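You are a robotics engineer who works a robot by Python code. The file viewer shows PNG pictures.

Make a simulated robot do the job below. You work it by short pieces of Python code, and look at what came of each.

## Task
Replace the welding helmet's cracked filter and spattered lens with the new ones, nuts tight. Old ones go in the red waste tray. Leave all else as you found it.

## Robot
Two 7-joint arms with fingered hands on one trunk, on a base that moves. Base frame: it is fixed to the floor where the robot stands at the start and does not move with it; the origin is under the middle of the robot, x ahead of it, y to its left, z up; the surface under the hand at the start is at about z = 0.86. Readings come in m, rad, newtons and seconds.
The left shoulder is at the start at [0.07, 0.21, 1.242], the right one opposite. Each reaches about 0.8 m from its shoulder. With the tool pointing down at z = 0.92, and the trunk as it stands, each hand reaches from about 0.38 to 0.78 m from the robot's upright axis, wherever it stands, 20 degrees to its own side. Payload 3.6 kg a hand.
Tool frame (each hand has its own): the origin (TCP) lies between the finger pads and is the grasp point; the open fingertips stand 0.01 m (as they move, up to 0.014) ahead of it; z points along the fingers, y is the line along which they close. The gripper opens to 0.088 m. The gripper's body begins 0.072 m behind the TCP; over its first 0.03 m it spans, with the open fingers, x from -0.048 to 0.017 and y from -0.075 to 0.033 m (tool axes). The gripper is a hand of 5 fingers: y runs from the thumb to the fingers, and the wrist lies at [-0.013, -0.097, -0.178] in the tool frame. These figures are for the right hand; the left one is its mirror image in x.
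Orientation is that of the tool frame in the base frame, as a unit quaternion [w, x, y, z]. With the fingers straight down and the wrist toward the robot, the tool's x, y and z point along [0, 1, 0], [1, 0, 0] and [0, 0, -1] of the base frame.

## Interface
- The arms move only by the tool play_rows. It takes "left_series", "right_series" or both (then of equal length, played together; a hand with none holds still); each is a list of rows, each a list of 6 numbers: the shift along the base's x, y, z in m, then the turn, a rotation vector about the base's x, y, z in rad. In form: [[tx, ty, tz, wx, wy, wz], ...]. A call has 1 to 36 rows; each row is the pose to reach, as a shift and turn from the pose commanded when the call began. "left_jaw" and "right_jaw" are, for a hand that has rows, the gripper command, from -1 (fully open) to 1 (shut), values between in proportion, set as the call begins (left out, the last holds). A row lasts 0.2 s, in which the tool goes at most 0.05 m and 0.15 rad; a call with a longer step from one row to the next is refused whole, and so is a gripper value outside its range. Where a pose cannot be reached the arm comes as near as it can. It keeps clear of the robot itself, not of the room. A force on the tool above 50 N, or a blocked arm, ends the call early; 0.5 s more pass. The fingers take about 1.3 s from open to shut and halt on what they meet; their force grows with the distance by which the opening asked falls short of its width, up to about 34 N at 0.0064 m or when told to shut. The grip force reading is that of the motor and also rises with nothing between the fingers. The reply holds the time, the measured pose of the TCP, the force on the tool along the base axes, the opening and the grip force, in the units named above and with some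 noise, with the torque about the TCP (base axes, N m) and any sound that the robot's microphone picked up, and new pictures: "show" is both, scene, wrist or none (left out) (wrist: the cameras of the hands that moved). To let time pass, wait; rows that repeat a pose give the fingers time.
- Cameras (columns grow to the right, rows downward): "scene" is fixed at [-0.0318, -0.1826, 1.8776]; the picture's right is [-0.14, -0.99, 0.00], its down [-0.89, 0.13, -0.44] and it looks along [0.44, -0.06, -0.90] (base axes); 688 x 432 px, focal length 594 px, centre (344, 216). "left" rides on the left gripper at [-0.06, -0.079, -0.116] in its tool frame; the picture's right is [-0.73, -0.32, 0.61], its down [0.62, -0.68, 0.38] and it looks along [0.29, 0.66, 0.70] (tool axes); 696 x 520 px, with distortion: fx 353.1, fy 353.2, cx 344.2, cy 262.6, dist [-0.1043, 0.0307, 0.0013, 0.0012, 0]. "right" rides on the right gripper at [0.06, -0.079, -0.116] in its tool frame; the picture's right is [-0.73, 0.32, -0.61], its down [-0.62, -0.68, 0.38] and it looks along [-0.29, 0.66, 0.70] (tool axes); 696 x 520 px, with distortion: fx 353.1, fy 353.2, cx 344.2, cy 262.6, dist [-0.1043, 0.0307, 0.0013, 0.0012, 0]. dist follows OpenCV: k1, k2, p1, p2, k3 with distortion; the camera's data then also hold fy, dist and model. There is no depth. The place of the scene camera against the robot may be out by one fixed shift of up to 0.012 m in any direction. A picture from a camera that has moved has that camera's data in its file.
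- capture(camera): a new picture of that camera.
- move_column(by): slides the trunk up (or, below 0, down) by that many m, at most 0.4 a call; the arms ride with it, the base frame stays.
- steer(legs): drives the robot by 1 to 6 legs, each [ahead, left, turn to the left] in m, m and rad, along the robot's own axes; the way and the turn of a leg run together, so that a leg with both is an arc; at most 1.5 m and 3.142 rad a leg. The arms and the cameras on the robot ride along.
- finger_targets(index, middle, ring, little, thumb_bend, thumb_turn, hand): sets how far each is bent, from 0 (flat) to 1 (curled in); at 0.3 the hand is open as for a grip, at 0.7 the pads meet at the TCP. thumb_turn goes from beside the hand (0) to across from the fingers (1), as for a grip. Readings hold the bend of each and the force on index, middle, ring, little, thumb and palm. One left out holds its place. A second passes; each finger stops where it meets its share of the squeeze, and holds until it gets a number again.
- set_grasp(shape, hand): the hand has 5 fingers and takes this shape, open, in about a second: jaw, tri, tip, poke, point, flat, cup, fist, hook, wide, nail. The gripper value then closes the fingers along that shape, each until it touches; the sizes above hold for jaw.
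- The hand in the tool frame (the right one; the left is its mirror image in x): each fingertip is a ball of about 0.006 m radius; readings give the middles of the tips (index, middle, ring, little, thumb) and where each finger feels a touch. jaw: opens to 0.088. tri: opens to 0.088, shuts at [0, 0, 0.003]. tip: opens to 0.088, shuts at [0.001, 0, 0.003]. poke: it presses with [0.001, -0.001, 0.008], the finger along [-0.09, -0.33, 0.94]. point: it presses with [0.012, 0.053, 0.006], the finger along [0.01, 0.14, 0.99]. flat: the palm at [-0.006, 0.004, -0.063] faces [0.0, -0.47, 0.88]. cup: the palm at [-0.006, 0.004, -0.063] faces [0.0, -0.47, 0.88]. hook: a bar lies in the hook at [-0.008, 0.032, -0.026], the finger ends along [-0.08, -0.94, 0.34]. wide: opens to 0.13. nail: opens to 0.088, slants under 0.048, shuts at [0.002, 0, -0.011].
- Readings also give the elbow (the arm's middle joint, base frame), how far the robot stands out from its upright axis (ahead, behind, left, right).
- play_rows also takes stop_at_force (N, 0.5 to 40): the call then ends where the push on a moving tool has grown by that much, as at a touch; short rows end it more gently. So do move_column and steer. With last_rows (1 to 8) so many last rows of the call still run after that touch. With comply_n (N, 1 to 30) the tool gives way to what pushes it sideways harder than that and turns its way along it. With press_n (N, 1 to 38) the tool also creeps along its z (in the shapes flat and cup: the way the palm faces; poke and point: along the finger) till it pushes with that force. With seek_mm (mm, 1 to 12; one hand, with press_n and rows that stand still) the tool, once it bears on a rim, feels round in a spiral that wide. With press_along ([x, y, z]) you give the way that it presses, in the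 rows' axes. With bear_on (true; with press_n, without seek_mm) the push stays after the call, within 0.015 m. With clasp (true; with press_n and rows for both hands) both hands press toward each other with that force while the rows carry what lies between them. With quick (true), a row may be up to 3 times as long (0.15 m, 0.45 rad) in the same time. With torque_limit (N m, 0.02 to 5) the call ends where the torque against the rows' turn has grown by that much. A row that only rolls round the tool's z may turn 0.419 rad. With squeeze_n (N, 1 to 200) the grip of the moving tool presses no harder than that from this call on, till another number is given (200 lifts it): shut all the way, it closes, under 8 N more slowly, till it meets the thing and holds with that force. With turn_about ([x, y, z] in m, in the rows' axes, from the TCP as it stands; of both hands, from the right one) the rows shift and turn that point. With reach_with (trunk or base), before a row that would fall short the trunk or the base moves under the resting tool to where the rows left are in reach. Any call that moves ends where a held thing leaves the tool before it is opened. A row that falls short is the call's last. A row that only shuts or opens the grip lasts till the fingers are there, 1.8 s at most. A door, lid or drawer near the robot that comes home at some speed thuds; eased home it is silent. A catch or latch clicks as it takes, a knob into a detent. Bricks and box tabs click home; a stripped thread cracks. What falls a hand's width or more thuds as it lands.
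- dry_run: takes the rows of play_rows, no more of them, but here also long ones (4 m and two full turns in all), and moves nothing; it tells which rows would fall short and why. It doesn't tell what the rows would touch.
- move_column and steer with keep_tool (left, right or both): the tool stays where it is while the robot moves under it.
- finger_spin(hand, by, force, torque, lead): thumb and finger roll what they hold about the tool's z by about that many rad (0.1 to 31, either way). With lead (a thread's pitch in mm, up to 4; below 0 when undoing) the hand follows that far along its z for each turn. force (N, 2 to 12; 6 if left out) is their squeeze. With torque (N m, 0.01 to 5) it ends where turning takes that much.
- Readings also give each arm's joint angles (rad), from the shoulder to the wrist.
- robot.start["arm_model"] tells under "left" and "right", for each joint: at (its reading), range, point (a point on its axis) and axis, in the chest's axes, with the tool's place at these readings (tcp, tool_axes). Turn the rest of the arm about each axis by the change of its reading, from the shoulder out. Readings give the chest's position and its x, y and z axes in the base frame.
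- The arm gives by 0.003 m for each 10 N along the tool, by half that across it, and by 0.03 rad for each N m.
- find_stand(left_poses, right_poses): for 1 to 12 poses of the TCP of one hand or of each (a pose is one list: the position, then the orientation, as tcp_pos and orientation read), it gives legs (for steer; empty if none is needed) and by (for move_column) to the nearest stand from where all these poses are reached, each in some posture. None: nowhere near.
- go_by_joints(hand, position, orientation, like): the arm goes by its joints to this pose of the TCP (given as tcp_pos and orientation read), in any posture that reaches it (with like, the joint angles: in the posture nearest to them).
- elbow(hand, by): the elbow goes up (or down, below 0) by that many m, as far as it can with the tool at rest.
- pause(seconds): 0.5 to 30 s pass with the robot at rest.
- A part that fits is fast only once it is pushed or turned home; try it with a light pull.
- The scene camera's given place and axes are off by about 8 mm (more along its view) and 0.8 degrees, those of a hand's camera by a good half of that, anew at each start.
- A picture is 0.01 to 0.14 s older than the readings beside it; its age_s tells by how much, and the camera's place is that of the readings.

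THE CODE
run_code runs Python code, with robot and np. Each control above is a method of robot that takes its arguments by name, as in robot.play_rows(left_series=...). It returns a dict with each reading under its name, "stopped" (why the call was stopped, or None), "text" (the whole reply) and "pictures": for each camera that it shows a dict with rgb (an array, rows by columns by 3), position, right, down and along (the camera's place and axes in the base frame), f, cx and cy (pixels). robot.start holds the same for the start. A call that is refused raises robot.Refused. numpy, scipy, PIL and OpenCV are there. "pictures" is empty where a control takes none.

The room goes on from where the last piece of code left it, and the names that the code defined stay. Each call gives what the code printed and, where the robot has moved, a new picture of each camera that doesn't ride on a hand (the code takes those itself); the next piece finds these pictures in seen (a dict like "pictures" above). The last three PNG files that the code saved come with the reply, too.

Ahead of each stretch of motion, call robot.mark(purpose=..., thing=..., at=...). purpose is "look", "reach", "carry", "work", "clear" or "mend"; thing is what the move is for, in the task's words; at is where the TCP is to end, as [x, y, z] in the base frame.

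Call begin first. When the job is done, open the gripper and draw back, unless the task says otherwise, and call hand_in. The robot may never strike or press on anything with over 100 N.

Request:
begin()

```text
The code runs in /workdir/runs/start0.
time: 0.0
left_tcp_pos: [0.5683, -0.0348, 1.1613]
left_orientation: [-0.001, 0.706, 0.708, 0.001]
left_force: [-0.2, 0.0, -0.2]
left_wrist_torque: [-0.02, -0.01, -0.02]
left_gripper_width: 0.0877
left_gripper_force: 0.1
left_shape: jaw
left_bend: [0.3, 0.3, 0.3, 0.3, 0.3, 0.97]
left_finger forces: [0.0, 0.0, 0.1, 0.0, 0.1, 0.0]
left_fingertips: [[-0.0058, 0.0492, 0.0017], [0.0086, 0.0504, 0.0029], [0.0229, 0.0501, 0.0001], [0.0357, 0.0475, -0.0159], [0.0001, -0.0501, 0.0014]]
left_joint angles: [1.871, 0.234, -1.644, 1.538, 1.236, -1.412, 1.344]
left_elbow: [0.3635, 0.2547, 1.3324]
right_tcp_pos: [0.3269, -0.4907, 1.1508]
right_orientation: [-0.001, 0.707, 0.708, -0.001]
right_force: [0.7, 0.1, 0.2]
right_wrist_torque: [0.0, 0.02, -0.02]
right_gripper_width: 0.0875
right_gripper_force: 0.1
right_shape: jaw
right_bend: [0.3, 0.3, 0.3, 0.3, 0.3, 0.97]
right_finger forces: [0.1, 0.1, 0.1, 0.0, 0.0, 0.1]
right_fingertips: [[0.0045, 0.0495, 0.0021], [-0.0083, 0.0508, 0.0032], [-0.0233, 0.0496, -0.0004], [-0.0354, 0.0483, -0.0164], [-0.0006, -0.0497, 0.0008]]
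right_joint angles: [-1.108, 1.101, 1.602, 2.126, 1.571, -1.412, 0.087]
right_elbow: [-0.0304, -0.4994, 1.1928]
trunk travel left (down, up): [-0.778, 0.162]
robot x, y, heading: [0.0034, 0.0058, -0.002]
stands out: [0.632, 0.267, 0.311, 0.567]
chest position: [0.001, -0.0014, 1.2429]
chest axes: [[1.0, 0.0, -0.002], [0.0, 1.0, 0.0017], [0.002, -0.0017, 1.0]]
at 0 s; pictures: scene
```

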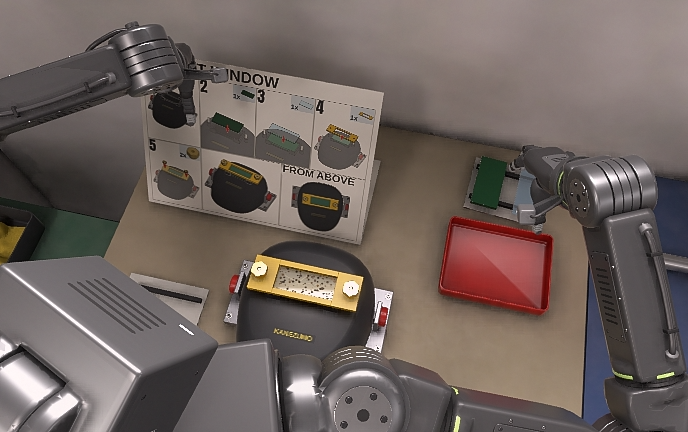

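```python
from PIL import Image
import numpy as np, json
print(robot.start.keys())
def save(p,name,scale=1,box=None):
    im=Image.fromarray(np.asarray(p['rgb']).astype(np.uint8))
    if box: im=im.crop(box)
    if scale!=1: im=im.resize((int(im.width*scale),int(im.height*scale)),Image.LANCZOS)
    im.save(name)
P={}
for c in ['scene','left','right']:
    r=robot.capture(camera=c)
    P[c]=r['pictures'][c]
    print(c,{k:v for k,v in P[c].items() if k!='rgb'})
save(P['scene'],'s.png',4,(130,40,400,260))
save(P['left'],'l.png',1.5)
save(P['right'],'r.png',1.5)
print(robot.start['arm_model'])
```

```text
dict_keys(['stopped', 'text', 'time', 'left_tcp_pos', 'left_orientation', 'left_force', 'left_wrist_torque', 'left_gripper_width', 'left_gripper_force', 'left_shape', 'left_bend', 'left_finger forces', 'left_fingertips', 'left_joint angles', 'left_elbow', 'right_tcp_pos', 'right_orientation', 'right_force', 'right_wrist_torque', 'right_gripper_width', 'right_gripper_force', 'right_shape', 'right_bend', 'right_finger forces', 'right_fingertips', 'right_joint angles', 'right_elbow', 'trunk travel left (down, up)', 'robot x, y, heading', 'stands out', 'chest position', 'chest axes', 'pictures', 'arm_model'])
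scene {'position': array([-0.0318, -0.1826,  1.8776]), 'right': array([-0.145 , -0.9894,  0.    ]), 'down': array([-0.8881,  0.1302, -0.4408]), 'along': array([ 0.4361, -0.0639, -0.8976]), 'f': 593.5, 'cx': 344.0, 'cy': 216.0, 'age_s': 0.1}
left {'position': array([ 0.4897, -0.0938,  1.2779]), 'right': array([-0.3232, -0.7248, -0.6085]), 'down': array([-0.681 ,  0.6245, -0.3822]), 'along': array([ 0.657 ,  0.2909, -0.6955]), 'f': 353.1, 'cx': 344.2, 'cy': 262.6, 'fy': 353.2, 'dist': array([-0.1043,  0.0307,  0.0013,  0.0012,  0.    ]), 'model': 'radial', 'age_s': 0.047}
right {'position': array([ 0.249 , -0.4295,  1.2676]), 'right': array([ 0.3244, -0.7263,  0.606 ]), 'down': array([-0.6813, -0.6238, -0.3828]), 'along': array([ 0.6561, -0.2887, -0.6973]), 'f': 353.1, 'cx': 344.2, 'cy': 262.6, 'fy': 353.2, 'dist': array([-0.1043,  0.0307,  0.0013,  0.0012,  0.    ]), 'model': 'radial', 'age_s': 0.04}
{'left': {'at': [1.87169, 0.23335, -1.6448, 1.53729, 1.23587, -1.41127, 1.34443], 'range': [[-1.15192, 2.96706], [-0.40143, 2.56563], [-2.56563, 2.56563], [0.03491, 2.51327], [-2.86234, 2.86234], [-1.41372, 1.41372], [-3.00197, 3.00197]], 'point': [[0.0676, 0.1445, 0.0], [0.0676, 0.2124, -0.0001], [0.153, 0.2337, 0.0266], [0.3595, 0.2552, 0.0888], [0.4117, 0.1733, 0.0981], [0.4658, -0.0172, 0.1], [0.499, -0.0173, 0.0562]], 'axis': [[0.0, -1.0, 0.0017], [-0.2982, 0.0016, 0.9545], [-0.9286, -0.2317, -0.2897], [0.2811, 0.0704, -0.9571], [-0.2731, 0.9619, -0.0095], [-0.7765, -0.2262, -0.5881], [-0.604, 0.0015, 0.797]], 'slides': [False, False, False, False, False, False, False], 'tcp': [0.5632, -0.0302, -0.0775], 'tool_axes': [[-0.0005, 1.0, -0.0023], [1.0, 0.0005, 0.0028], [0.0028, -0.0023, -1.0]]}, 'right': {'at': [-1.10916, 1.1013, 1.60151, 2.12616, 1.57132, -1.41249, 0.08657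], 'range': [[-1.15192, 2.96706], [-0.40143, 2.56563], [-2.56563, 2.56563], [0.03491, 2.51327], [-2.86234, 2.86234], [-1.41372, 1.41372], [-3.00197, 3.00197]], 'point': [[0.0676, -0.1402, 0.0005], [0.0676, -0.2082, 0.0006], [0.0303, -0.2903, -0.0178], [-0.0338, -0.495, -0.0485], [0.0502, -0.5159, -0.0033], [0.2243, -0.4987, 0.0895], [0.2575, -0.4988, 0.0457]], 'axis': [[0.0, -1.0, 0.0017], [-0.4472, 0.0015, 0.8944], [-0.4047, -0.8921, -0.2008], [-0.4715, 0.0154, 0.8817], [0.8791, 0.0867, 0.4686], [0.0695, -0.9961, 0.054], [0.6041, -0.001, -0.7969]], 'slides': [False, False, False, False, False, False, False], 'tcp': [0.3217, -0.4864, -0.088], 'tool_axes': [[-0.0006, 1.0, -0.0018], [1.0, 0.0007, 0.0029], [0.0029, -0.0018, -1.0]]}}
at 0 s; pictures: s.png, l.png, r.png
```

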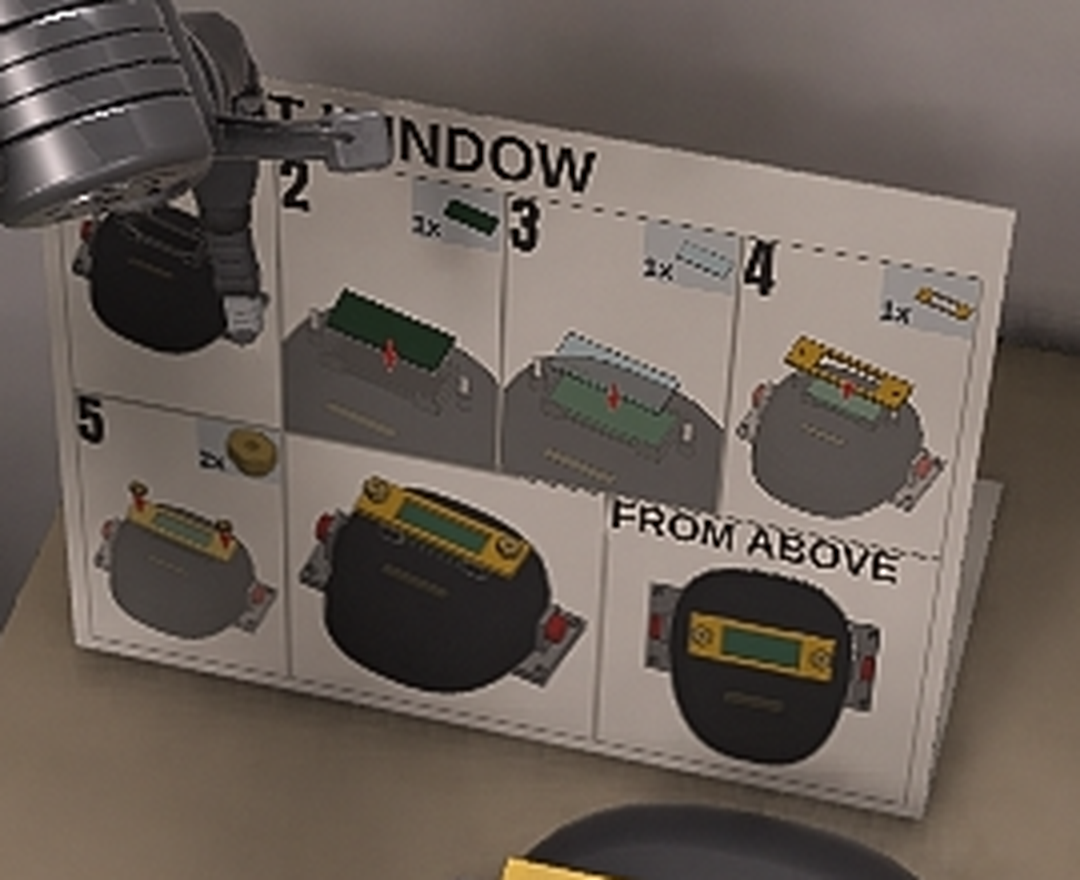

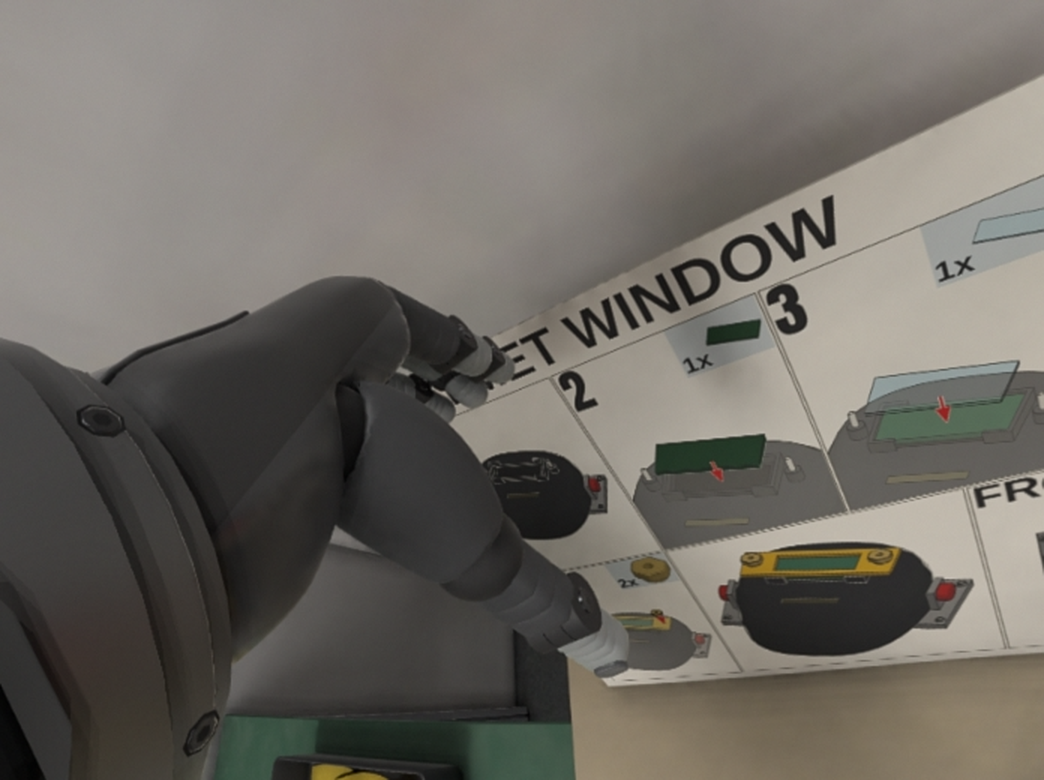

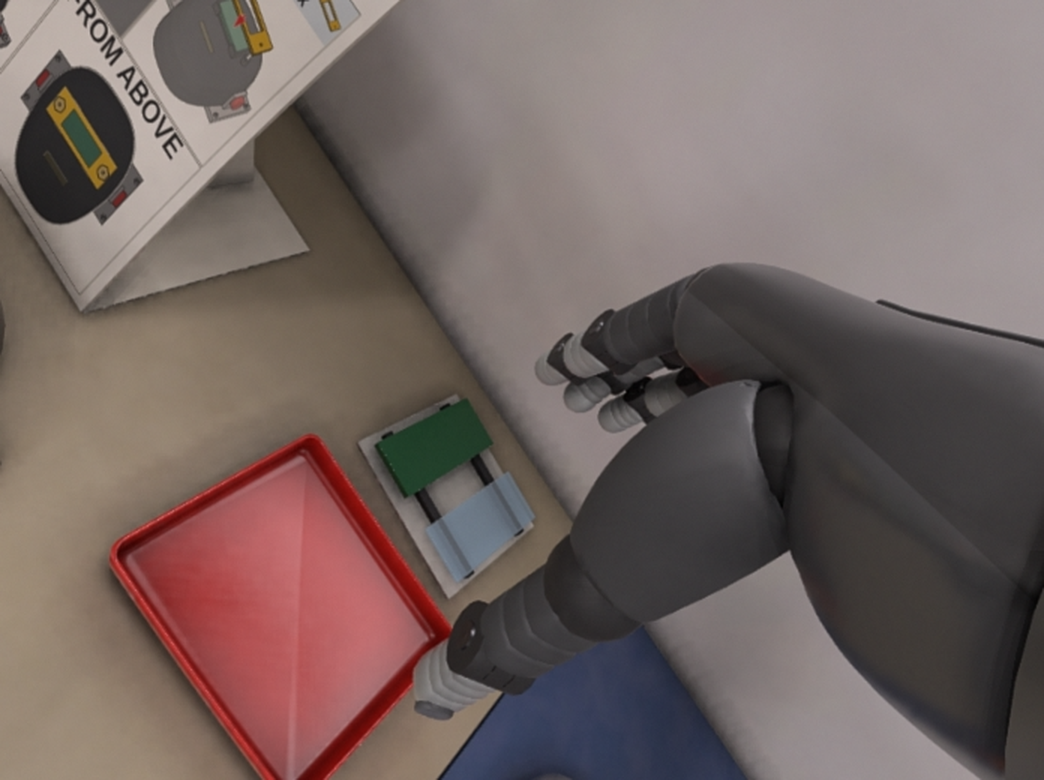

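```python
save(P['scene'],'s1.png',6,(215,225,405,375))
save(P['scene'],'s2.png',7,(430,140,580,325))
save(P['right'],'r.png',6,(220,245,380,415))
```

```text
at 0 s; pictures: s1.png, s2.png, r.png
```

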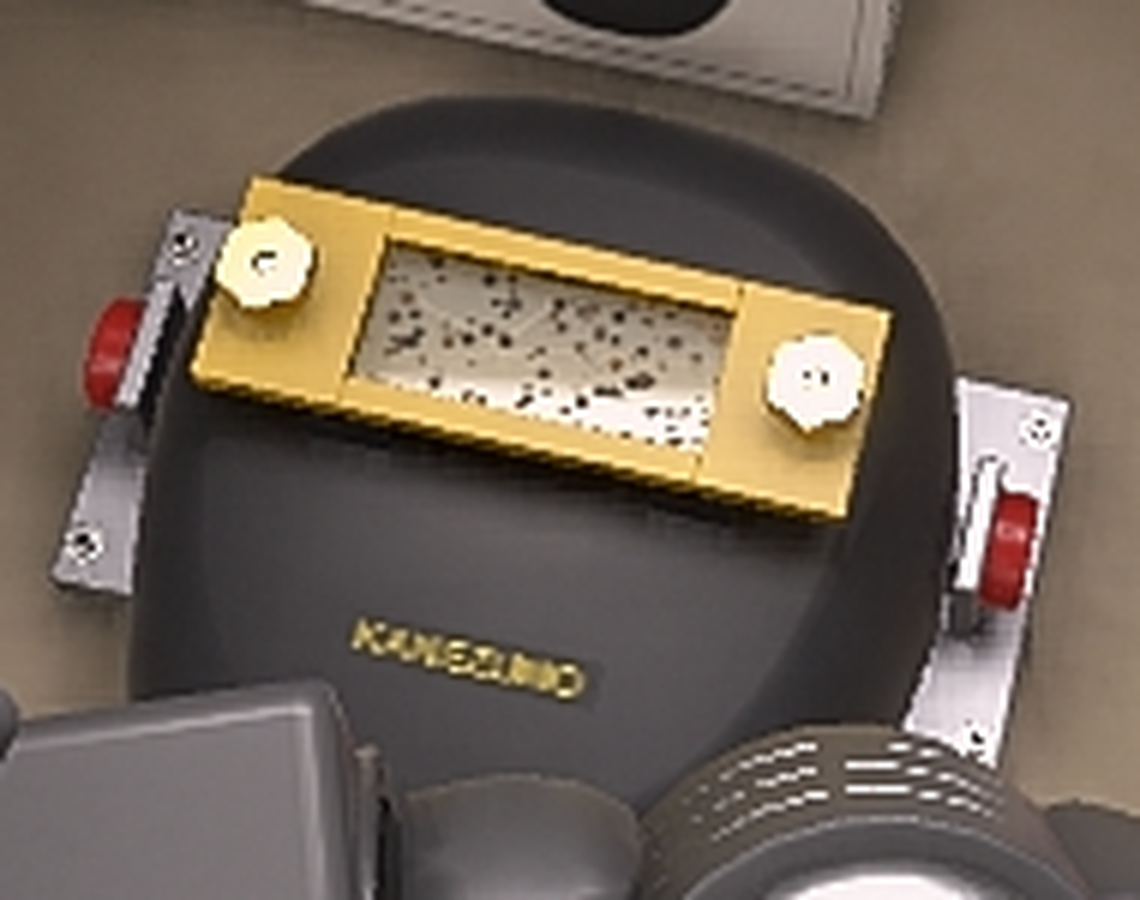

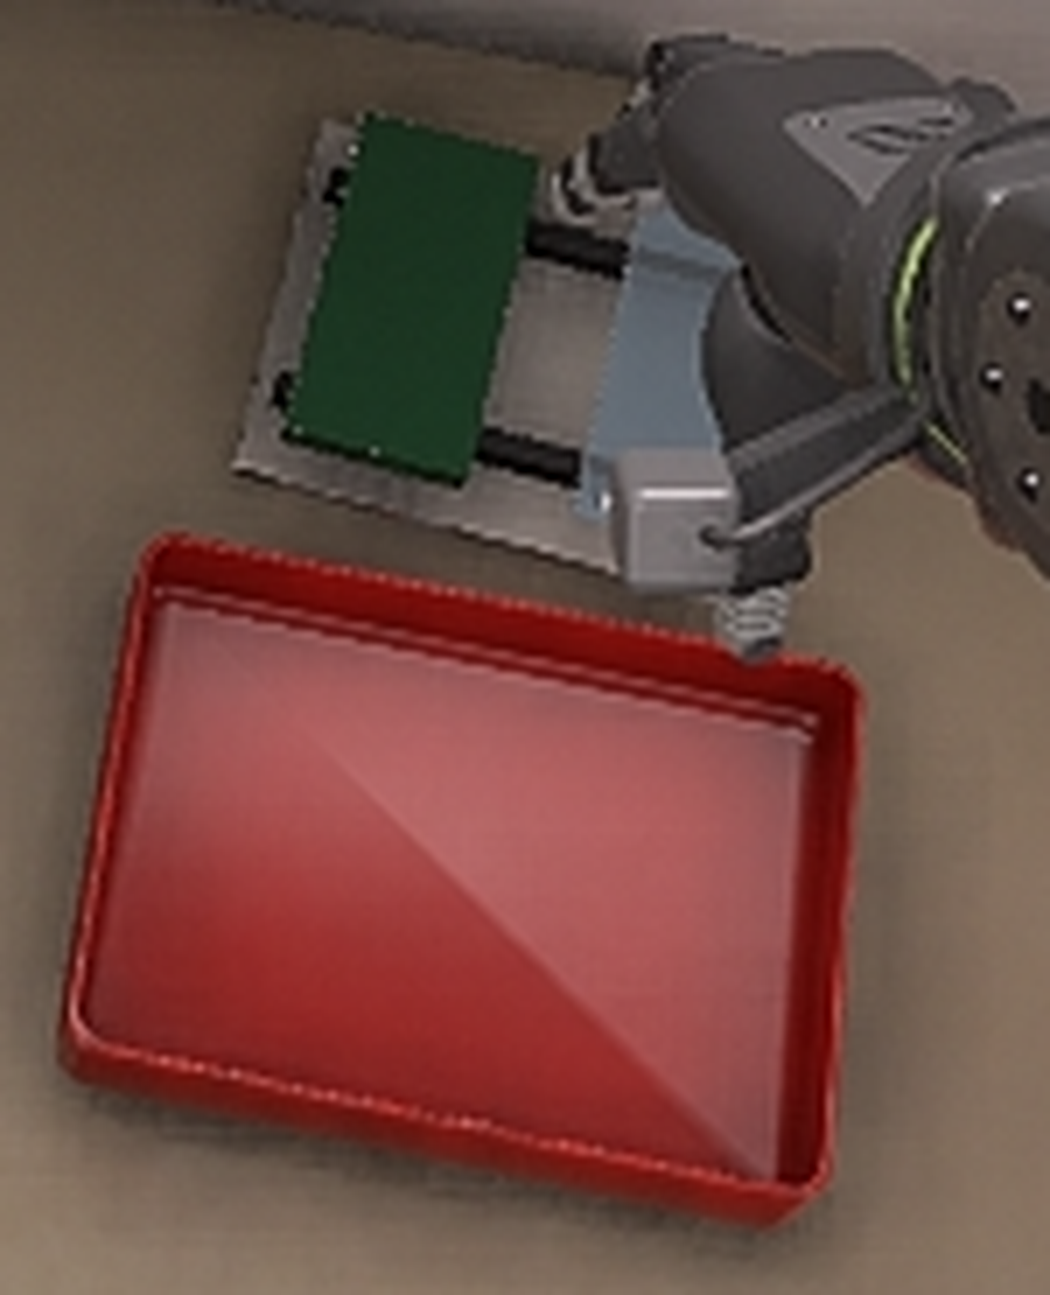

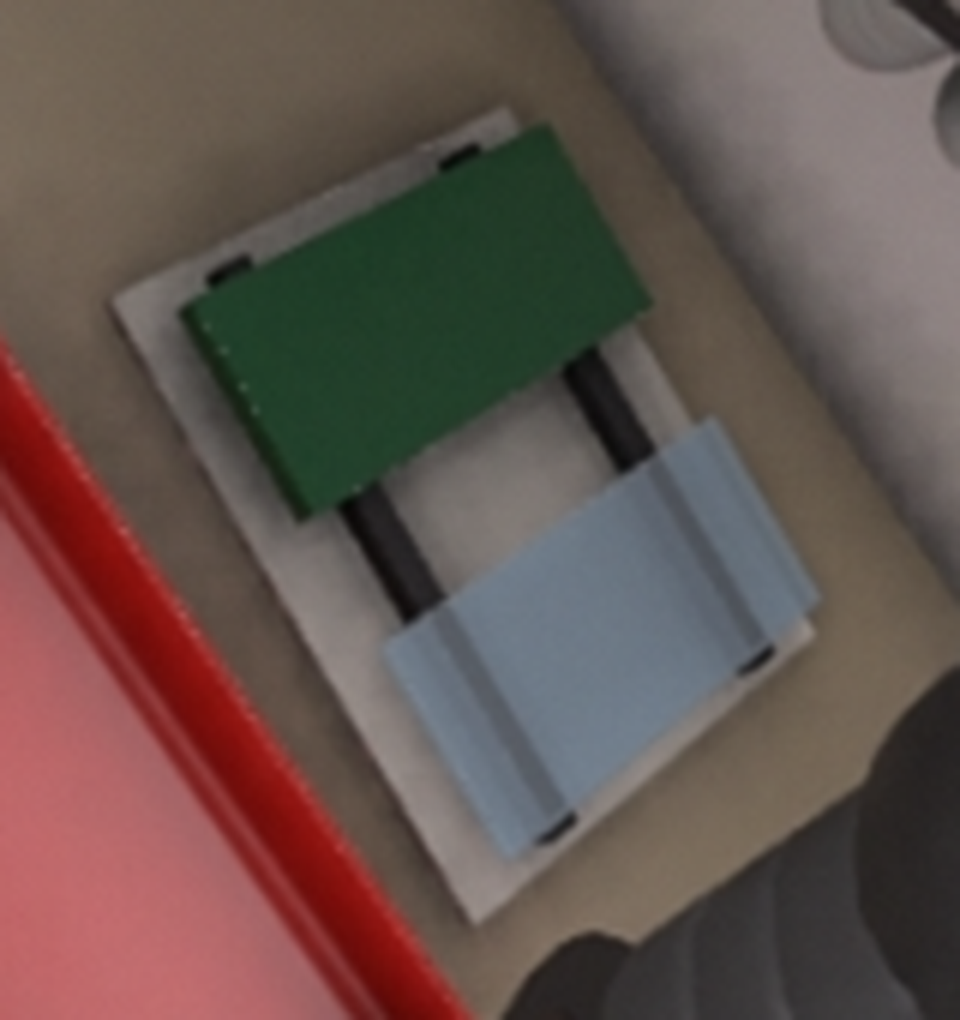

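```python
save(P['left'],'l1.png',4,(410,200,696,450))
save(P['scene'],'s3.png',7,(90,240,240,360))
save(P['right'],'r2.png',5,(0,0,220,200))
```

```text
at 0 s; pictures: l1.png, s3.png, r2.png
```

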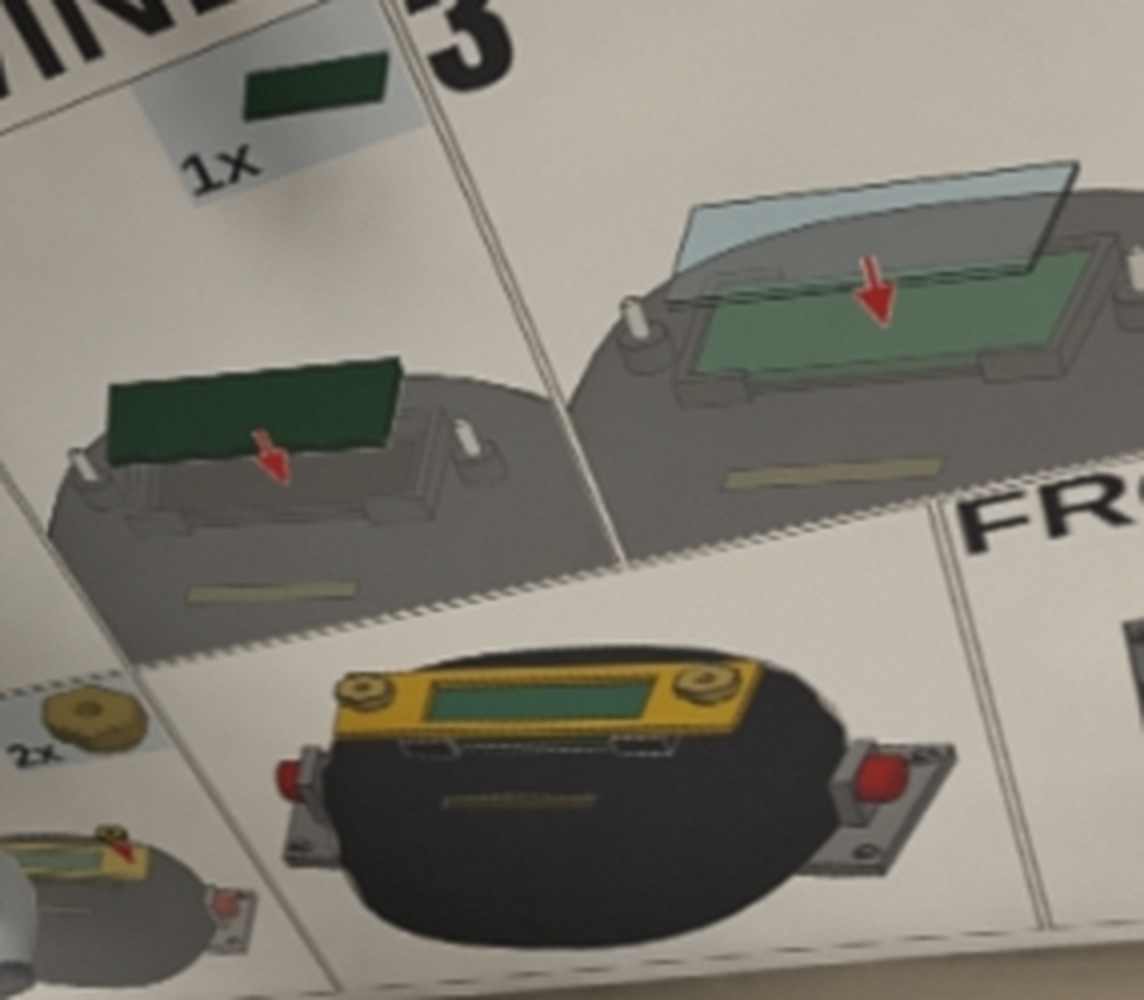

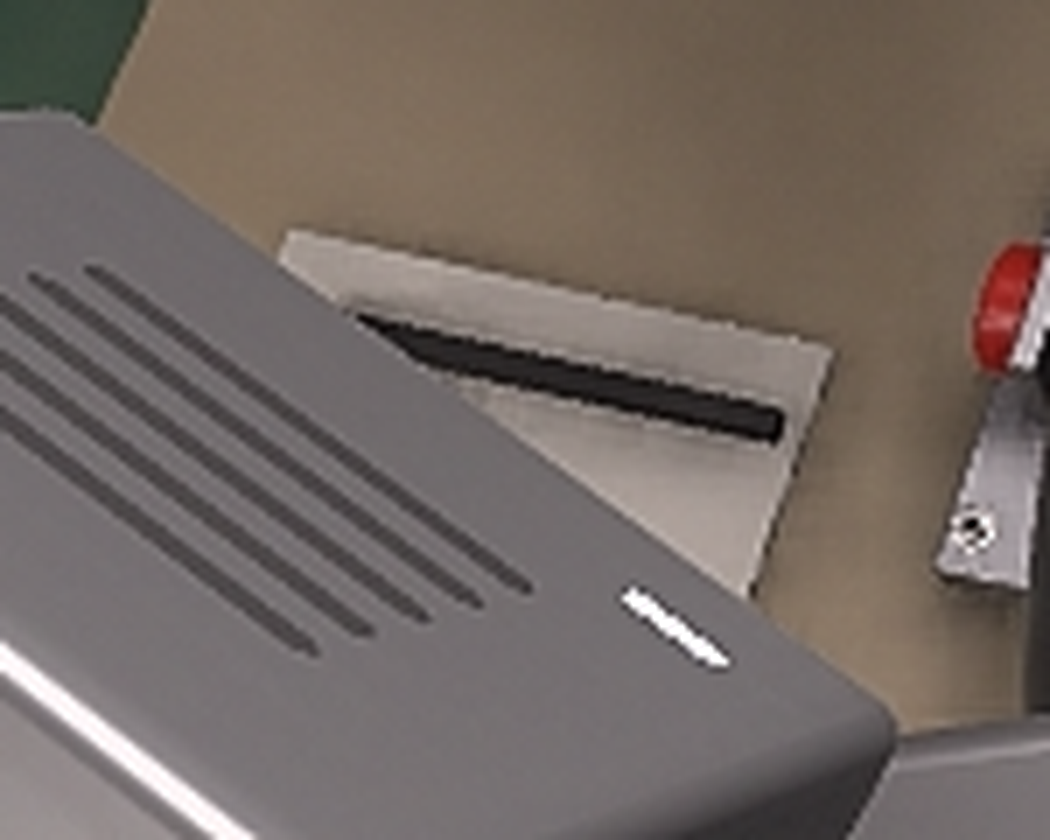

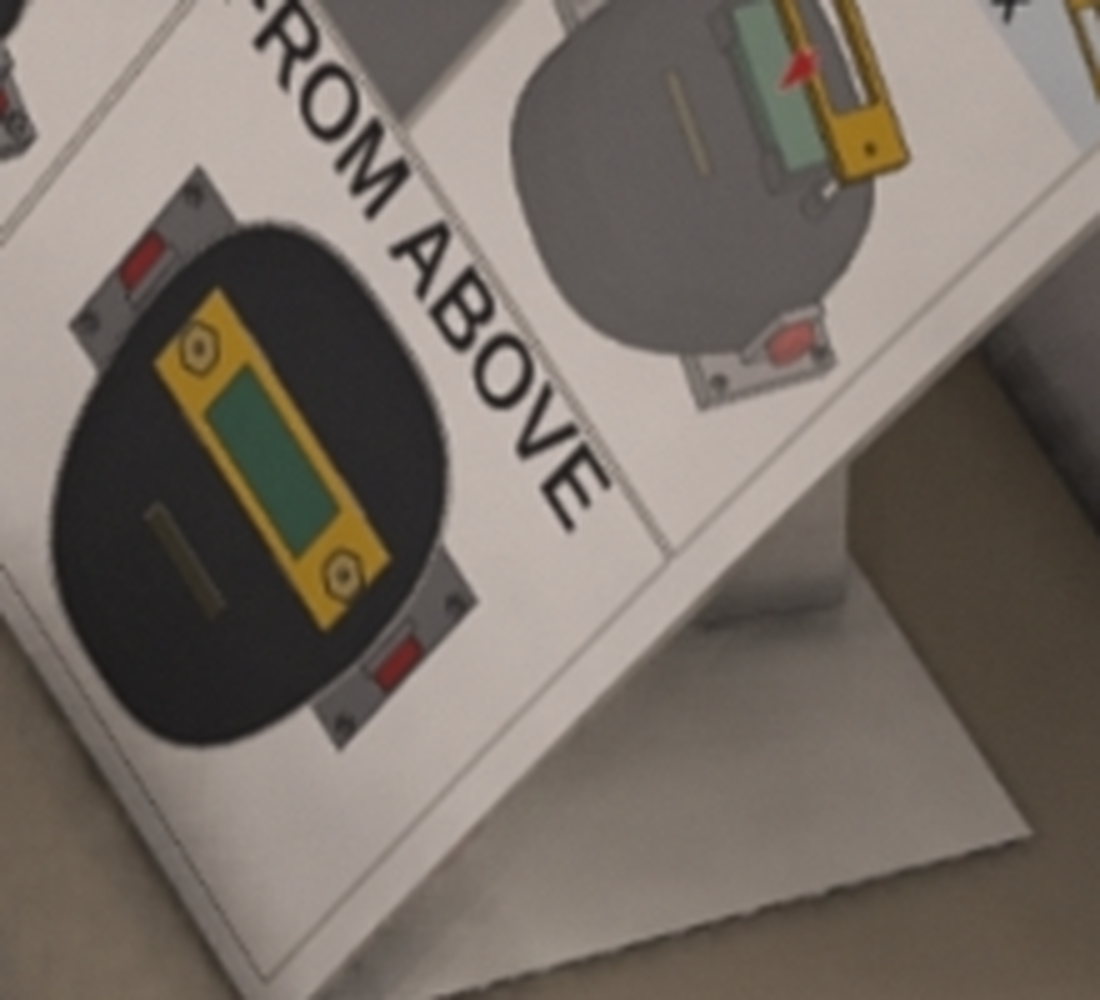

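```python
import cv2
from scipy.spatial.transform import Rotation as Rot
np.set_printoptions(precision=4,suppress=True,linewidth=160)
def Kmat(p): return np.array([[p['f'],0,p['cx']],[0,p.get('fy',p['f']),p['cy']],[0,0,1.]])
def Rc(p): return np.array([p['right'],p['down'],p['along']]).T
def ray(p,u,v):
    if 'dist' in p:
        x,y=cv2.undistortPointsIter(np.array([[[u,v]]],float),Kmat(p),np.array(p['dist'],float),None,None,(cv2.TERM_CRITERIA_COUNT|cv2.TERM_CRITERIA_EPS,50,1e-9))[0,0]
    else: x,y=(u-p['cx'])/p['f'],(v-p['cy'])/p['f']
    d=Rc(p)@np.array([x,y,1]); return np.array(p['position']),d/np.linalg.norm(d)
def onz(p,u,v,z):
    o,d=ray(p,u,v); return o+d*(z-o[2])/d[2]
def proj(p,X):
    X=np.atleast_2d(X).astype(float); c=(X-p['position'])@Rc(p)
    uv,_=cv2.projectPoints(c,np.zeros(3),np.zeros(3),Kmat(p),np.array(p.get('dist',np.zeros(5)),float))
    return uv[:,0]
def tri(*obs):
    A=np.zeros((3,3));b=np.zeros(3);R=[ray(*o) for o in obs]
    for o,d in R:
        M=np.eye(3)-np.outer(d,d);A+=M;b+=M@o
    X=np.linalg.solve(A,b)
    return X,[float(np.round(np.linalg.norm(np.cross(X-o,d)),4)) for o,d in R]
S=P['scene'];R_=P['right']
s2=lambda x,y:(S,430+x/7-.5,140+y/7-.5)
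r2=lambda x,y:(R_,220+x/6-.5,245+y/6-.5)
s1=lambda x,y:(S,215+x/6-.5,225+y/6-.5)
print('filter corners')
for a,b in [((366,114),(550,123)),((541,157),(654,300)),((466,478),(316,510)),((288,428),(193,303))]:
    print(tri(s2(*a),r2(*b)), onz(*s2(*a),.885), onz(*r2(*b),.885))
print('base', tri(s2(233,466),r2(110,298)), tri(s2(325,120),r2(505,107)))
print('lens')
for b in [(714,416),(820,598),(510,860),(385,648)]: print(onz(*r2(*b),.885))
print('tray')
for a in [(150,535),(865,675),(825,1195),(65,1030)]: print(onz(*s2(*a),.89))
for z in [0.96,0.98,1.0,1.02]:
    print(z,[onz(*s1(*a),z) for a in [(254,177),(892,313),(845,512),(192,372),(265,262),(815,378)]])
print('stand',[onz(*s1(*a),.865) for a in [(175,210),(1070,402),(52,580)]])
s3=lambda x,y:(S,90+x/7-.5,240+y/7-.5)
print('rack',[onz(*s3(*a),.865) for a in [(290,230),(835,350),(750,598)]], onz(*s3(780,420),.88))
print('card',onz(S,149,201,.86),onz(S,360,244,.86))
```

```text
filter corners
(array([ 0.502 , -0.518 ,  0.9565]), [0.004, 0.004]) [ 0.5414 -0.5397  0.885 ] [ 0.563  -0.5432  0.885 ]
(array([ 0.4662, -0.5457,  0.9832]), [0.0009, 0.0009]) [ 0.5207 -0.5845  0.885 ] [ 0.5415 -0.5872  0.885 ]
(array([ 0.3807, -0.5026,  0.9978]), [0.0072, 0.0072]) [ 0.4261 -0.538   0.885 ] [ 0.4454 -0.5399  0.885 ]
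(array([ 0.431 , -0.4833,  0.9344]), [0.0072, 0.0072]) [ 0.4477 -0.4944  0.885 ] [ 0.4664 -0.4956  0.885 ]
base (array([ 0.4388, -0.4758,  0.9016]), [0.0077, 0.0077]) (array([ 0.5137, -0.514 ,  0.9366]), [0.0041, 0.0041])
lens
[ 0.5258 -0.6139  0.885 ]
[ 0.5034 -0.6585  0.885 ]
[ 0.4074 -0.6114  0.885 ]
[ 0.4295 -0.5668  0.885 ]
tray
[ 0.4194 -0.4491  0.89  ]
[ 0.3527 -0.6243  0.89  ]
[ 0.2187 -0.5728  0.89  ]
[ 0.2876 -0.3972  0.89  ]
0.96 [array([ 0.3652, -0.0936,  0.96  ]), array([ 0.2998, -0.2629,  0.96  ]), array([ 0.2461, -0.2416,  0.96  ]), array([ 0.3106, -0.0724,  0.96  ]), array([ 0.3395, -0.0946,  0.96  ]), array([ 0.2844, -0.2393,  0.96  ])]
0.98 [array([ 0.3565, -0.0956,  0.98  ]), array([ 0.2926, -0.2612,  0.98  ]), array([ 0.24  , -0.2403,  0.98  ]), array([ 0.3031, -0.0748,  0.98  ]), array([ 0.3314, -0.0965,  0.98  ]), array([ 0.2775, -0.2381,  0.98  ])]
1.0 [array([ 0.3479, -0.0975,  1.    ]), array([ 0.2853, -0.2594,  1.    ]), array([ 0.234, -0.239,  1.   ]), array([ 0.2956, -0.0772,  1.    ]), array([ 0.3233, -0.0984,  1.    ]), array([ 0.2706, -0.2369,  1.    ])]
1.02 [array([ 0.3392, -0.0995,  1.02  ]), array([ 0.2781, -0.2577,  1.02  ]), array([ 0.2279, -0.2378,  1.02  ]), array([ 0.2882, -0.0796,  1.02  ]), array([ 0.3152, -0.1004,  1.02  ]), array([ 0.2637, -0.2356,  1.02  ])]
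stand [array([ 0.3989, -0.0597,  0.865 ]), array([ 0.2986, -0.3193,  0.865 ]), array([ 0.2881, -0.0159,  0.865 ])]
rack [array([0.4035, 0.1447, 0.865 ]), array([0.3501, 0.0063, 0.865 ]), array([0.2881, 0.0302, 0.865 ])] [0.328 0.018 0.88 ]
card [0.5493 0.1134 0.86  ] [ 0.4007 -0.2762  0.86  ]
at 0 s; pictures: none, as the robot has not moved
```

```python
def Rdown(hd):
    h=np.radians(hd); y=np.array([np.cos(h),np.sin(h),0]); z=np.array([0,0,-1.]); x=np.cross(y,z)
    return np.array([x,y,z]).T
def q_of(R):
    q=Rot.from_matrix(R).as_quat(); return [q[3],q[0],q[1],q[2]]
def R_of(q): return Rot.from_quat([q[1],q[2],q[3],q[0]]).as_matrix()
def pose(p,hd): return [float(x) for x in list(p)+q_of(Rdown(hd))]
Lp=[pose((0.345,-0.10,1.0),-35),pose((0.345,-0.10,1.06),-35),pose((0.37,0.08,0.87),-21),pose((0.318,-0.17,0.99),-21),pose((0.318,-0.17,1.05),-21)]
Rp=[pose((0.29,-0.24,1.0),0),pose((0.29,-0.24,1.06),0),pose((0.318,-0.17,0.98),-21),pose((0.318,-0.17,1.05),-21),pose((0.34,-0.51,0.88),-21),pose((0.504,-0.54,0.88),64),pose((0.466,-0.613,0.88),64)]
r=robot.find_stand(left_poses=Lp,right_poses=Rp); print(r)
r=robot.find_stand(left_poses=Lp); print(r['text'])
r=robot.find_stand(right_poses=Rp); print(r['text'])
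st=robot.start
for h,Ps in [('left',Lp),('right',Rp)]:
    p0=np.array(st[h+'_tcp_pos']);R0=R_of(st[h+'_orientation'])
    for ps in Ps:
        row=list(np.array(ps[:3])-p0)+list(Rot.from_matrix(R_of(ps[3:])@R0.T).as_rotvec())
        r=robot.dry_run(**{h+'_series':[[float(x) for x in row]]}); print(h,np.round(ps[:3],3),r['text'])
```

```text
{'stopped': None, 'text': 'legs: [[-0.075, -0.225, 0.0]]\nby: -0.1', 'legs': [[-0.075, -0.225, 0.0]], 'by': -0.1, 'pictures': {}}
legs: []
by: 0.0
legs: [[-0.075, -0.225, 0.0]]
by: -0.1
left [ 0.345 -0.1    1.   ] every row is in reach
left fingertips at the last pose, as now bent (base frame): [[0.38, -0.13, 1.0], [0.389, -0.12, 0.999], [0.397, -0.108, 1.002], [0.403, -0.096, 1.017], [0.302, -0.069, 1.001]]
left [ 0.345 -0.1    1.06 ] every row is in reach
left fingertips at the last pose, as now bent (base frame): [[0.38, -0.13, 1.06], [0.389, -0.12, 1.059], [0.397, -0.108, 1.062], [0.403, -0.096, 1.077], [0.302, -0.069, 1.061]]
left [0.37 0.08 0.87] every row is in reach
left fingertips at the last pose, as now bent (base frame): [[0.412, 0.06, 0.87], [0.418, 0.072, 0.869], [0.423, 0.085, 0.872], [0.426, 0.098, 0.887], [0.322, 0.1, 0.871]]
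left [ 0.318 -0.17   0.99 ] every row is in reach
left fingertips at the last pose, as now bent (base frame): [[0.36, -0.19, 0.99], [0.366, -0.178, 0.989], [0.371, -0.165, 0.992], [0.374, -0.152, 1.007], [0.27, -0.15, 0.991]]
left [ 0.318 -0.17   1.05 ] every row is in reach
left fingertips at the last pose, as now bent (base frame): [[0.36, -0.19, 1.05], [0.366, -0.178, 1.049], [0.371, -0.165, 1.052], [0.374, -0.152, 1.067], [0.27, -0.15, 1.051]]
right [ 0.29 -0.24  1.  ] right hand would fall short: row 1 (row 1: joint 4 at its end (1 is at the shoulder); short by 0.179 m and 0.0 rad; the last pose is in reach with the trunk moved by 0.15 m; with reach_with the robot looks for a place from which the rows are in reach)
right fingertips at the last pose, as now bent (base frame): [[0.337, -0.233, 0.999], [0.338, -0.247, 0.998], [0.338, -0.261, 1.001], [0.336, -0.274, 1.017], [0.238, -0.238, 1.0]]
right [ 0.29 -0.24  1.06] right hand would fall short: row 1 (row 1: joint 4, 6 at its end (1 is at the shoulder); short by 0.159 m and 0.0 rad; the last pose is in reach with the trunk moved by -0.25 m; with reach_with the robot looks for a place from which the rows are in reach)
right fingertips at the last pose, as now bent (base frame): [[0.337, -0.233, 1.059], [0.338, -0.247, 1.058], [0.338, -0.261, 1.061], [0.336, -0.274, 1.077], [0.238, -0.238, 1.06]]
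right [ 0.318 -0.17   0.98 ] right hand would fall short: row 1 (row 1: joint 4 at its end (1 is at the shoulder); short by 0.252 m and 0.244 rad; the last pose is in reach with the trunk moved by 0.1 m; with reach_with the robot looks for a place from which the rows are in reach)
right fingertips at the last pose, as now bent (base frame): [[0.364, -0.181, 0.979], [0.359, -0.195, 0.978], [0.354, -0.208, 0.981], [0.348, -0.219, 0.997], [0.269, -0.15, 0.98]]
right [ 0.318 -0.17   1.05 ] right hand would fall short: row 1 (row 1: joint 4, 6 at its end (1 is at the shoulder); short by 0.229 m and 0.244 rad; the last pose is in reach with the trunk moved by -0.2 m; with reach_with the robot looks for a place from which the rows are in reach)
right fingertips at the last pose, as now bent (base frame): [[0.364, -0.181, 1.049], [0.359, -0.195, 1.048], [0.354, -0.208, 1.051], [0.348, -0.219, 1.067], [0.269, -0.15, 1.05]]
right [ 0.34 -0.51  0.88] every row is in reach
right fingertips at the last pose, as now bent (base frame): [[0.386, -0.521, 0.879], [0.381, -0.535, 0.878], [0.376, -0.548, 0.881], [0.37, -0.559, 0.897], [0.291, -0.49, 0.88]]
right [ 0.504 -0.54   0.88 ] right hand would fall short: row 1 (row 1: joint 1, 5 at its end (1 is at the shoulder); short by 0.073 m and 0.244 rad; the last pose is in reach with the trunk moved by -0.05 m; with reach_with the robot looks for a place from which the rows are in reach)
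right fingertips at the last pose, as now bent (base frame): [[0.519, -0.492, 0.879], [0.532, -0.497, 0.878], [0.545, -0.504, 0.881], [0.555, -0.511, 0.897], [0.48, -0.583, 0.88]]
right [ 0.466 -0.613  0.88 ] right hand would fall short: row 1 (row 1: joint 1, 5 at its end (1 is at the shoulder); short by 0.082 m and 0.279 rad; no clear posture reaches the last pose from here; it does with the base 0.071 m ahead and -0.071 to the left; it does with the tool turned by [-0.489, -0.175, 0.0] rad about the base axes; with reach_with the robot looks for a place from which the rows are in reach)
right fingertips at the last pose, as now bent (base frame): [[0.481, -0.565, 0.879], [0.494, -0.57, 0.878], [0.507, -0.577, 0.881], [0.517, -0.584, 0.897], [0.442, -0.656, 0.88]]
at 0 s; pictures: scene
```

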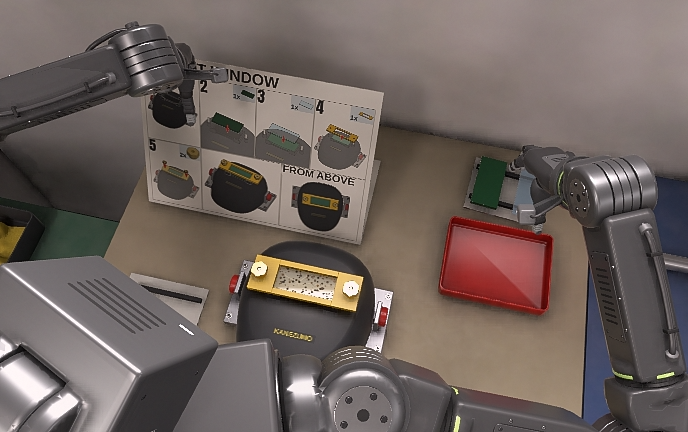

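```python
from scipy.optimize import least_squares
AM=robot.start['arm_model']
def rotm(a,t):
    K=np.array([[0,-a[2],a[1]],[a[2],0,-a[0]],[-a[1],a[0],0]]);return np.eye(3)+np.sin(t)*K+(1-np.cos(t))*K@K
MD={}
for h in AM:
    m=AM[h];ax=np.array(m['axis']);ax/=np.linalg.norm(ax,axis=1)[:,None]
    MD[h]=dict(at=np.array(m['at']),rng=np.array(m['range']),pt=np.array(m['point']),ax=ax,tcp=np.array(m['tcp']),R=Rot.from_matrix(np.array(m['tool_axes']).T).as_matrix())
def fk(h,q,full=False):
    m=MD[h];R=np.eye(3);t=np.zeros(3);pts=[];axs=[]
    for i in range(7):
        pts.append(R@m['pt'][i]+t);axs.append(R@m['ax'][i])
        Ri=rotm(m['ax'][i],q[i]-m['at'][i]);ti=m['pt'][i]-Ri@m['pt'][i]
        t=R@ti+t;R=R@Ri
    p=R@m['tcp']+t;Rt=R@m['R']
    return (p,Rt,np.array(pts),np.array(axs)) if full else (p,Rt)
def ik(h,p,R,q0,it=60,center=0.3):
    m=MD[h];q=np.array(q0,float);lo,hi=m['rng'].T;mid=(lo+hi)/2;half=(hi-lo)/2
    for k in range(it):
        pp,RR,pts,axs=fk(h,q,True)
        e=np.r_[p-pp,0.3*Rot.from_matrix(R@RR.T).as_rotvec()]
        J=np.vstack([np.cross(axs,pp-pts).T,0.3*axs.T])
        Ji=J.T@np.linalg.inv(J@J.T+1e-4*np.eye(6))
        g=-(np.exp(-(hi-q)/0.2)-np.exp(-(q-lo)/0.2))
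        dq=Ji@e+(np.eye(7)-Ji@J)@g*center*(k<it-8)
        n=np.abs(dq).max()
        if n>0.3:dq*=0.3/n
        q=np.clip(q+dq,lo,hi)
    pp,RR=fk(h,q);err=np.linalg.norm(p-pp)+0.3*np.linalg.norm(Rot.from_matrix(R@RR.T).as_rotvec())
    return q,err,np.minimum(q-lo,hi-q).min()
def tochest(p,R,stand):
    x,y,hd,dz=stand;Z=rotm([0,0,1],np.radians(hd))
    return Z.T@(np.array(p)-np.array([x,y,1.241+dz])),Z.T@R
tasks={'left':[((0.345,-0.10,1.0),-35),((0.345,-0.10,1.07),-35),((0.37,0.08,0.87),-21),((0.318,-0.17,0.99),-21),((0.318,-0.17,1.06),-21)],
'right':[((0.29,-0.24,1.0),-5),((0.29,-0.24,1.07),-5),((0.318,-0.17,0.98),-21),((0.318,-0.17,1.06),-21),((0.34,-0.51,0.88),-21),((0.504,-0.54,0.88),64),((0.466,-0.613,0.88),64)]}
qn={'left':np.array([0.6,0.6,-0.8,1.5,0.8,-0.5,0.3]),'right':np.array([0.6,0.6,0.8,1.5,-0.8,-0.5,-0.3])}
for h in ['left','right']:
    print(h,fk(h,np.zeros(7),True)[2],fk(h,np.zeros(7))[0])
def ev(stand,verbose=False):
    out=[]
    for h in tasks:
        for p,hd in tasks[h]:
            pc,Rc_=tochest(p,Rdown(hd),stand)
            q,e,mg=ik(h,pc,Rc_,MD[h]['at'],it=50)
            out.append(mg if e<0.002 else -e)
            if verbose: print(h,p,hd,q.round(2),round(e,4),round(mg,2),'elbow',fk(h,q,True)[2][3].round(2))
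    return np.array(out)
import time;t=time.time()
print(ev((-0.075,-0.225,0,-0.1),True),time.time()-t)
print(ev((-0.15,-0.1,-21,0.0),True))
```

```text
left [[ 0.0676  0.1445  0.    ]
 [ 0.0676  0.2124 -0.0001]
 [ 0.0678  0.2122 -0.0921]
 [ 0.0974  0.2118 -0.3068]
 [ 0.0685  0.2117 -0.4   ]
 [ 0.0689  0.2114 -0.598 ]
 [ 0.069   0.2113 -0.653 ]] [ 0.0396  0.1984 -0.7984]
right [[ 0.0676 -0.1402  0.0005]
 [ 0.0676 -0.2082  0.0006]
 [ 0.0677 -0.2083 -0.0914]
 [ 0.0972 -0.2087 -0.3061]
 [ 0.0683 -0.2088 -0.3994]
 [ 0.0687 -0.2091 -0.5974]
 [ 0.0688 -0.2092 -0.6524]] [ 0.0395 -0.1968 -0.7978]
left (0.345, -0.1, 1.0) -35 [ 2.    1.02 -1.9   2.35  1.28 -0.97  0.85] 0.0 0.16 elbow [0.24 0.46 0.07]
left (0.345, -0.1, 1.07) -35 [ 2.23  1.   -1.9   2.29  1.56 -1.01  0.74] 0.0 0.22 elbow [0.22 0.46 0.11]
left (0.37, 0.08, 0.87) -21 [ 1.49  1.46 -1.81  2.15  1.06 -0.72  0.53] 0.0 0.36 elbow [ 0.13  0.51 -0.01]
left (0.318, -0.17, 0.99) -21 [ 2.21  0.61 -2.09  2.42  1.11 -1.02  1.61] 0.0 0.09 elbow [0.29 0.37 0.15]
left (0.318, -0.17, 1.06) -21 [ 2.39  0.65 -2.01  2.36  1.43 -1.02  1.41] 0.0 0.15 elbow [0.25 0.38 0.18]
right (0.29, -0.24, 1.0) -5 [-1.03  2.57  1.28  2.4   1.28 -1.41  2.16] 0.1195 0.0 elbow [ 0.31 -0.35  0.13]
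right (0.29, -0.24, 1.07) -5 [-0.81  2.57  1.34  2.33  1.54 -1.41  2.  ] 0.1018 0.0 elbow [ 0.27 -0.35  0.18]
right (0.318, -0.17, 0.98) -21 [-1.08  2.57  1.25  2.16  1.36 -1.41  2.45] 0.3001 0.0 elbow [ 0.31 -0.35  0.12]
right (0.318, -0.17, 1.06) -21 [-0.86  2.57  1.32  2.09  1.6  -1.41  2.27] 0.2779 0.0 elbow [ 0.28 -0.35  0.17]
right (0.34, -0.51, 0.88) -21 [-0.78  2.19  0.27  2.4   0.64 -1.02  2.06] 0.0 0.11 elbow [ 0.22 -0.45  0.11]
right (0.504, -0.54, 0.88) 64 [-1.15  2.33  0.62  1.21  2.86 -0.8  -1.46] 0.0708 0.0 elbow [ 0.28 -0.42  0.07]
right (0.466, -0.613, 0.88) 64 [-1.15  2.17  0.58  1.2   2.83 -0.9  -1.57] 0.0321 0.0 elbow [ 0.25 -0.45  0.05]
[ 0.1591  0.2248  0.3639  0.0908  0.1501 -0.1195 -0.1018 -0.3001 -0.2779  0.1138 -0.0708 -0.0321] 0.5357711315155029
left (0.345, -0.1, 1.0) -35 [ 1.7   1.05 -1.96  2.25  0.83 -1.01  1.21] 0.0 0.26 elbow [0.24 0.47 0.01]
left (0.345, -0.1, 1.07) -35 [ 1.97  1.05 -2.    2.28  1.08 -1.05  1.14] 0.0 0.24 elbow [0.23 0.47 0.06]
left (0.37, 0.08, 0.87) -21 [ 1.18  1.44 -1.85  2.07  0.44 -0.66  1.25] 0.0 0.45 elbow [ 0.13  0.51 -0.03]
left (0.318, -0.17, 0.99) -21 [ 1.9   0.6  -2.21  2.21  0.82 -1.14  1.86] 0.0 0.27 elbow [0.32 0.37 0.07]
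left (0.318, -0.17, 1.06) -21 [ 2.13  0.61 -2.2   2.24  1.06 -1.11  1.77] 0.0 0.27 elbow [0.3  0.37 0.13]
right (0.29, -0.24, 1.0) -5 [-1.15  2.57  1.06  2.09  0.89 -1.07  1.78] 0.2109 0.0 elbow [ 0.32 -0.35  0.1 ]
right (0.29, -0.24, 1.07) -5 [-1.15  2.57  1.23  2.08  1.09 -1.15  1.6 ] 0.15 0.0 elbow [ 0.32 -0.35  0.1 ]
right (0.318, -0.17, 0.98) -21 [-1.15  2.57  1.12  2.03  0.96 -1.33  2.17] 0.4157 0.0 elbow [ 0.32 -0.35  0.1 ]
right (0.318, -0.17, 1.06) -21 [-1.15  2.57  1.27  2.    1.13 -1.39  2.  ] 0.3545 0.0 elbow [ 0.32 -0.35  0.1 ]
right (0.34, -0.51, 0.88) -21 [-1.15  2.57  0.51  1.56  0.71 -0.46  1.87] 0.18 0.0 elbow [ 0.32 -0.36  0.09]
right (0.504, -0.54, 0.88) 64 [-1.15  2.57  0.96  0.43  2.86 -1.15 -1.75] 0.6286 0.0 elbow [ 0.32 -0.36  0.1 ]
right (0.466, -0.613, 0.88) 64 [-1.15  2.57  0.98  0.43  2.86 -1.24 -1.85] 0.5857 0.0 elbow [ 0.32 -0.35  0.1 ]
[ 0.2609  0.2361  0.4464  0.2704  0.2727 -0.2109 -0.15   -0.4157 -0.3545 -0.18   -0.6286 -0.5857]
at 0 s; pictures: none, as the robot has not moved
```

```python
qL=np.array([1.7,1.05,-1.96,2.25,0.83,-1.01,1.21])
pl,Rl=fk('left',qL)
import itertools
for s in itertools.product([1,-1],repeat=3):
    q=qL.copy();q[2]*=s[0];q[4]*=s[1];q[6]*=s[2]
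    pr,Rr=fk('right',q)
    if np.linalg.norm(pr*[1,-1,1]-pl)<0.02: print(s,pr,pl)
rng=np.random.default_rng(0)
def allsol(h,p,hd,stand,n=25):
    pc,Rc_=tochest(p,Rdown(hd),stand);lo,hi=MD[h]['rng'].T;res=[]
    for i in range(n):
        q,e,mg=ik(h,pc,Rc_,lo+(hi-lo)*rng.random(7),it=80)
        if e<0.002 and not any(np.abs(q-r[0]).max()<0.3 for r in res): res.append((q,mg))
    for q,mg in res: print('  ',q.round(2),round(mg,2),'elbow',fk(h,q,True)[2][3].round(2))
for p,hd in tasks['right'][2:]:
    print(p,hd);allsol('right',p,hd,(-0.15,-0.15,-21,0.0),12)
```

```text
(1, 1, 1) [ 0.4615 -0.1747 -0.2428] [ 0.4614  0.1781 -0.2433]
(0.318, -0.17, 0.98) -21
   [ 1.87 -0.24 -2.1   1.64 -1.96  1.18 -1.1 ] 0.16 elbow [ 0.35 -0.11  0.07]
(0.318, -0.17, 1.06) -21
   [ 2.12 -0.22 -2.05  1.67 -1.73  1.13 -1.19] 0.19 elbow [ 0.33 -0.12  0.14]
   [ 2.11 -0.22 -2.05  1.67  1.41 -1.13  1.95] 0.19 elbow [ 0.33 -0.12  0.14]
(0.34, -0.51, 0.88) -21
   [ 1.13  0.69 -1.53  1.58  0.62 -1.01  1.17] 0.41 elbow [ 0.3  -0.38 -0.11]
(0.504, -0.54, 0.88) 64
(0.466, -0.613, 0.88) 64
at 0 s; pictures: none, as the robot has not moved
```

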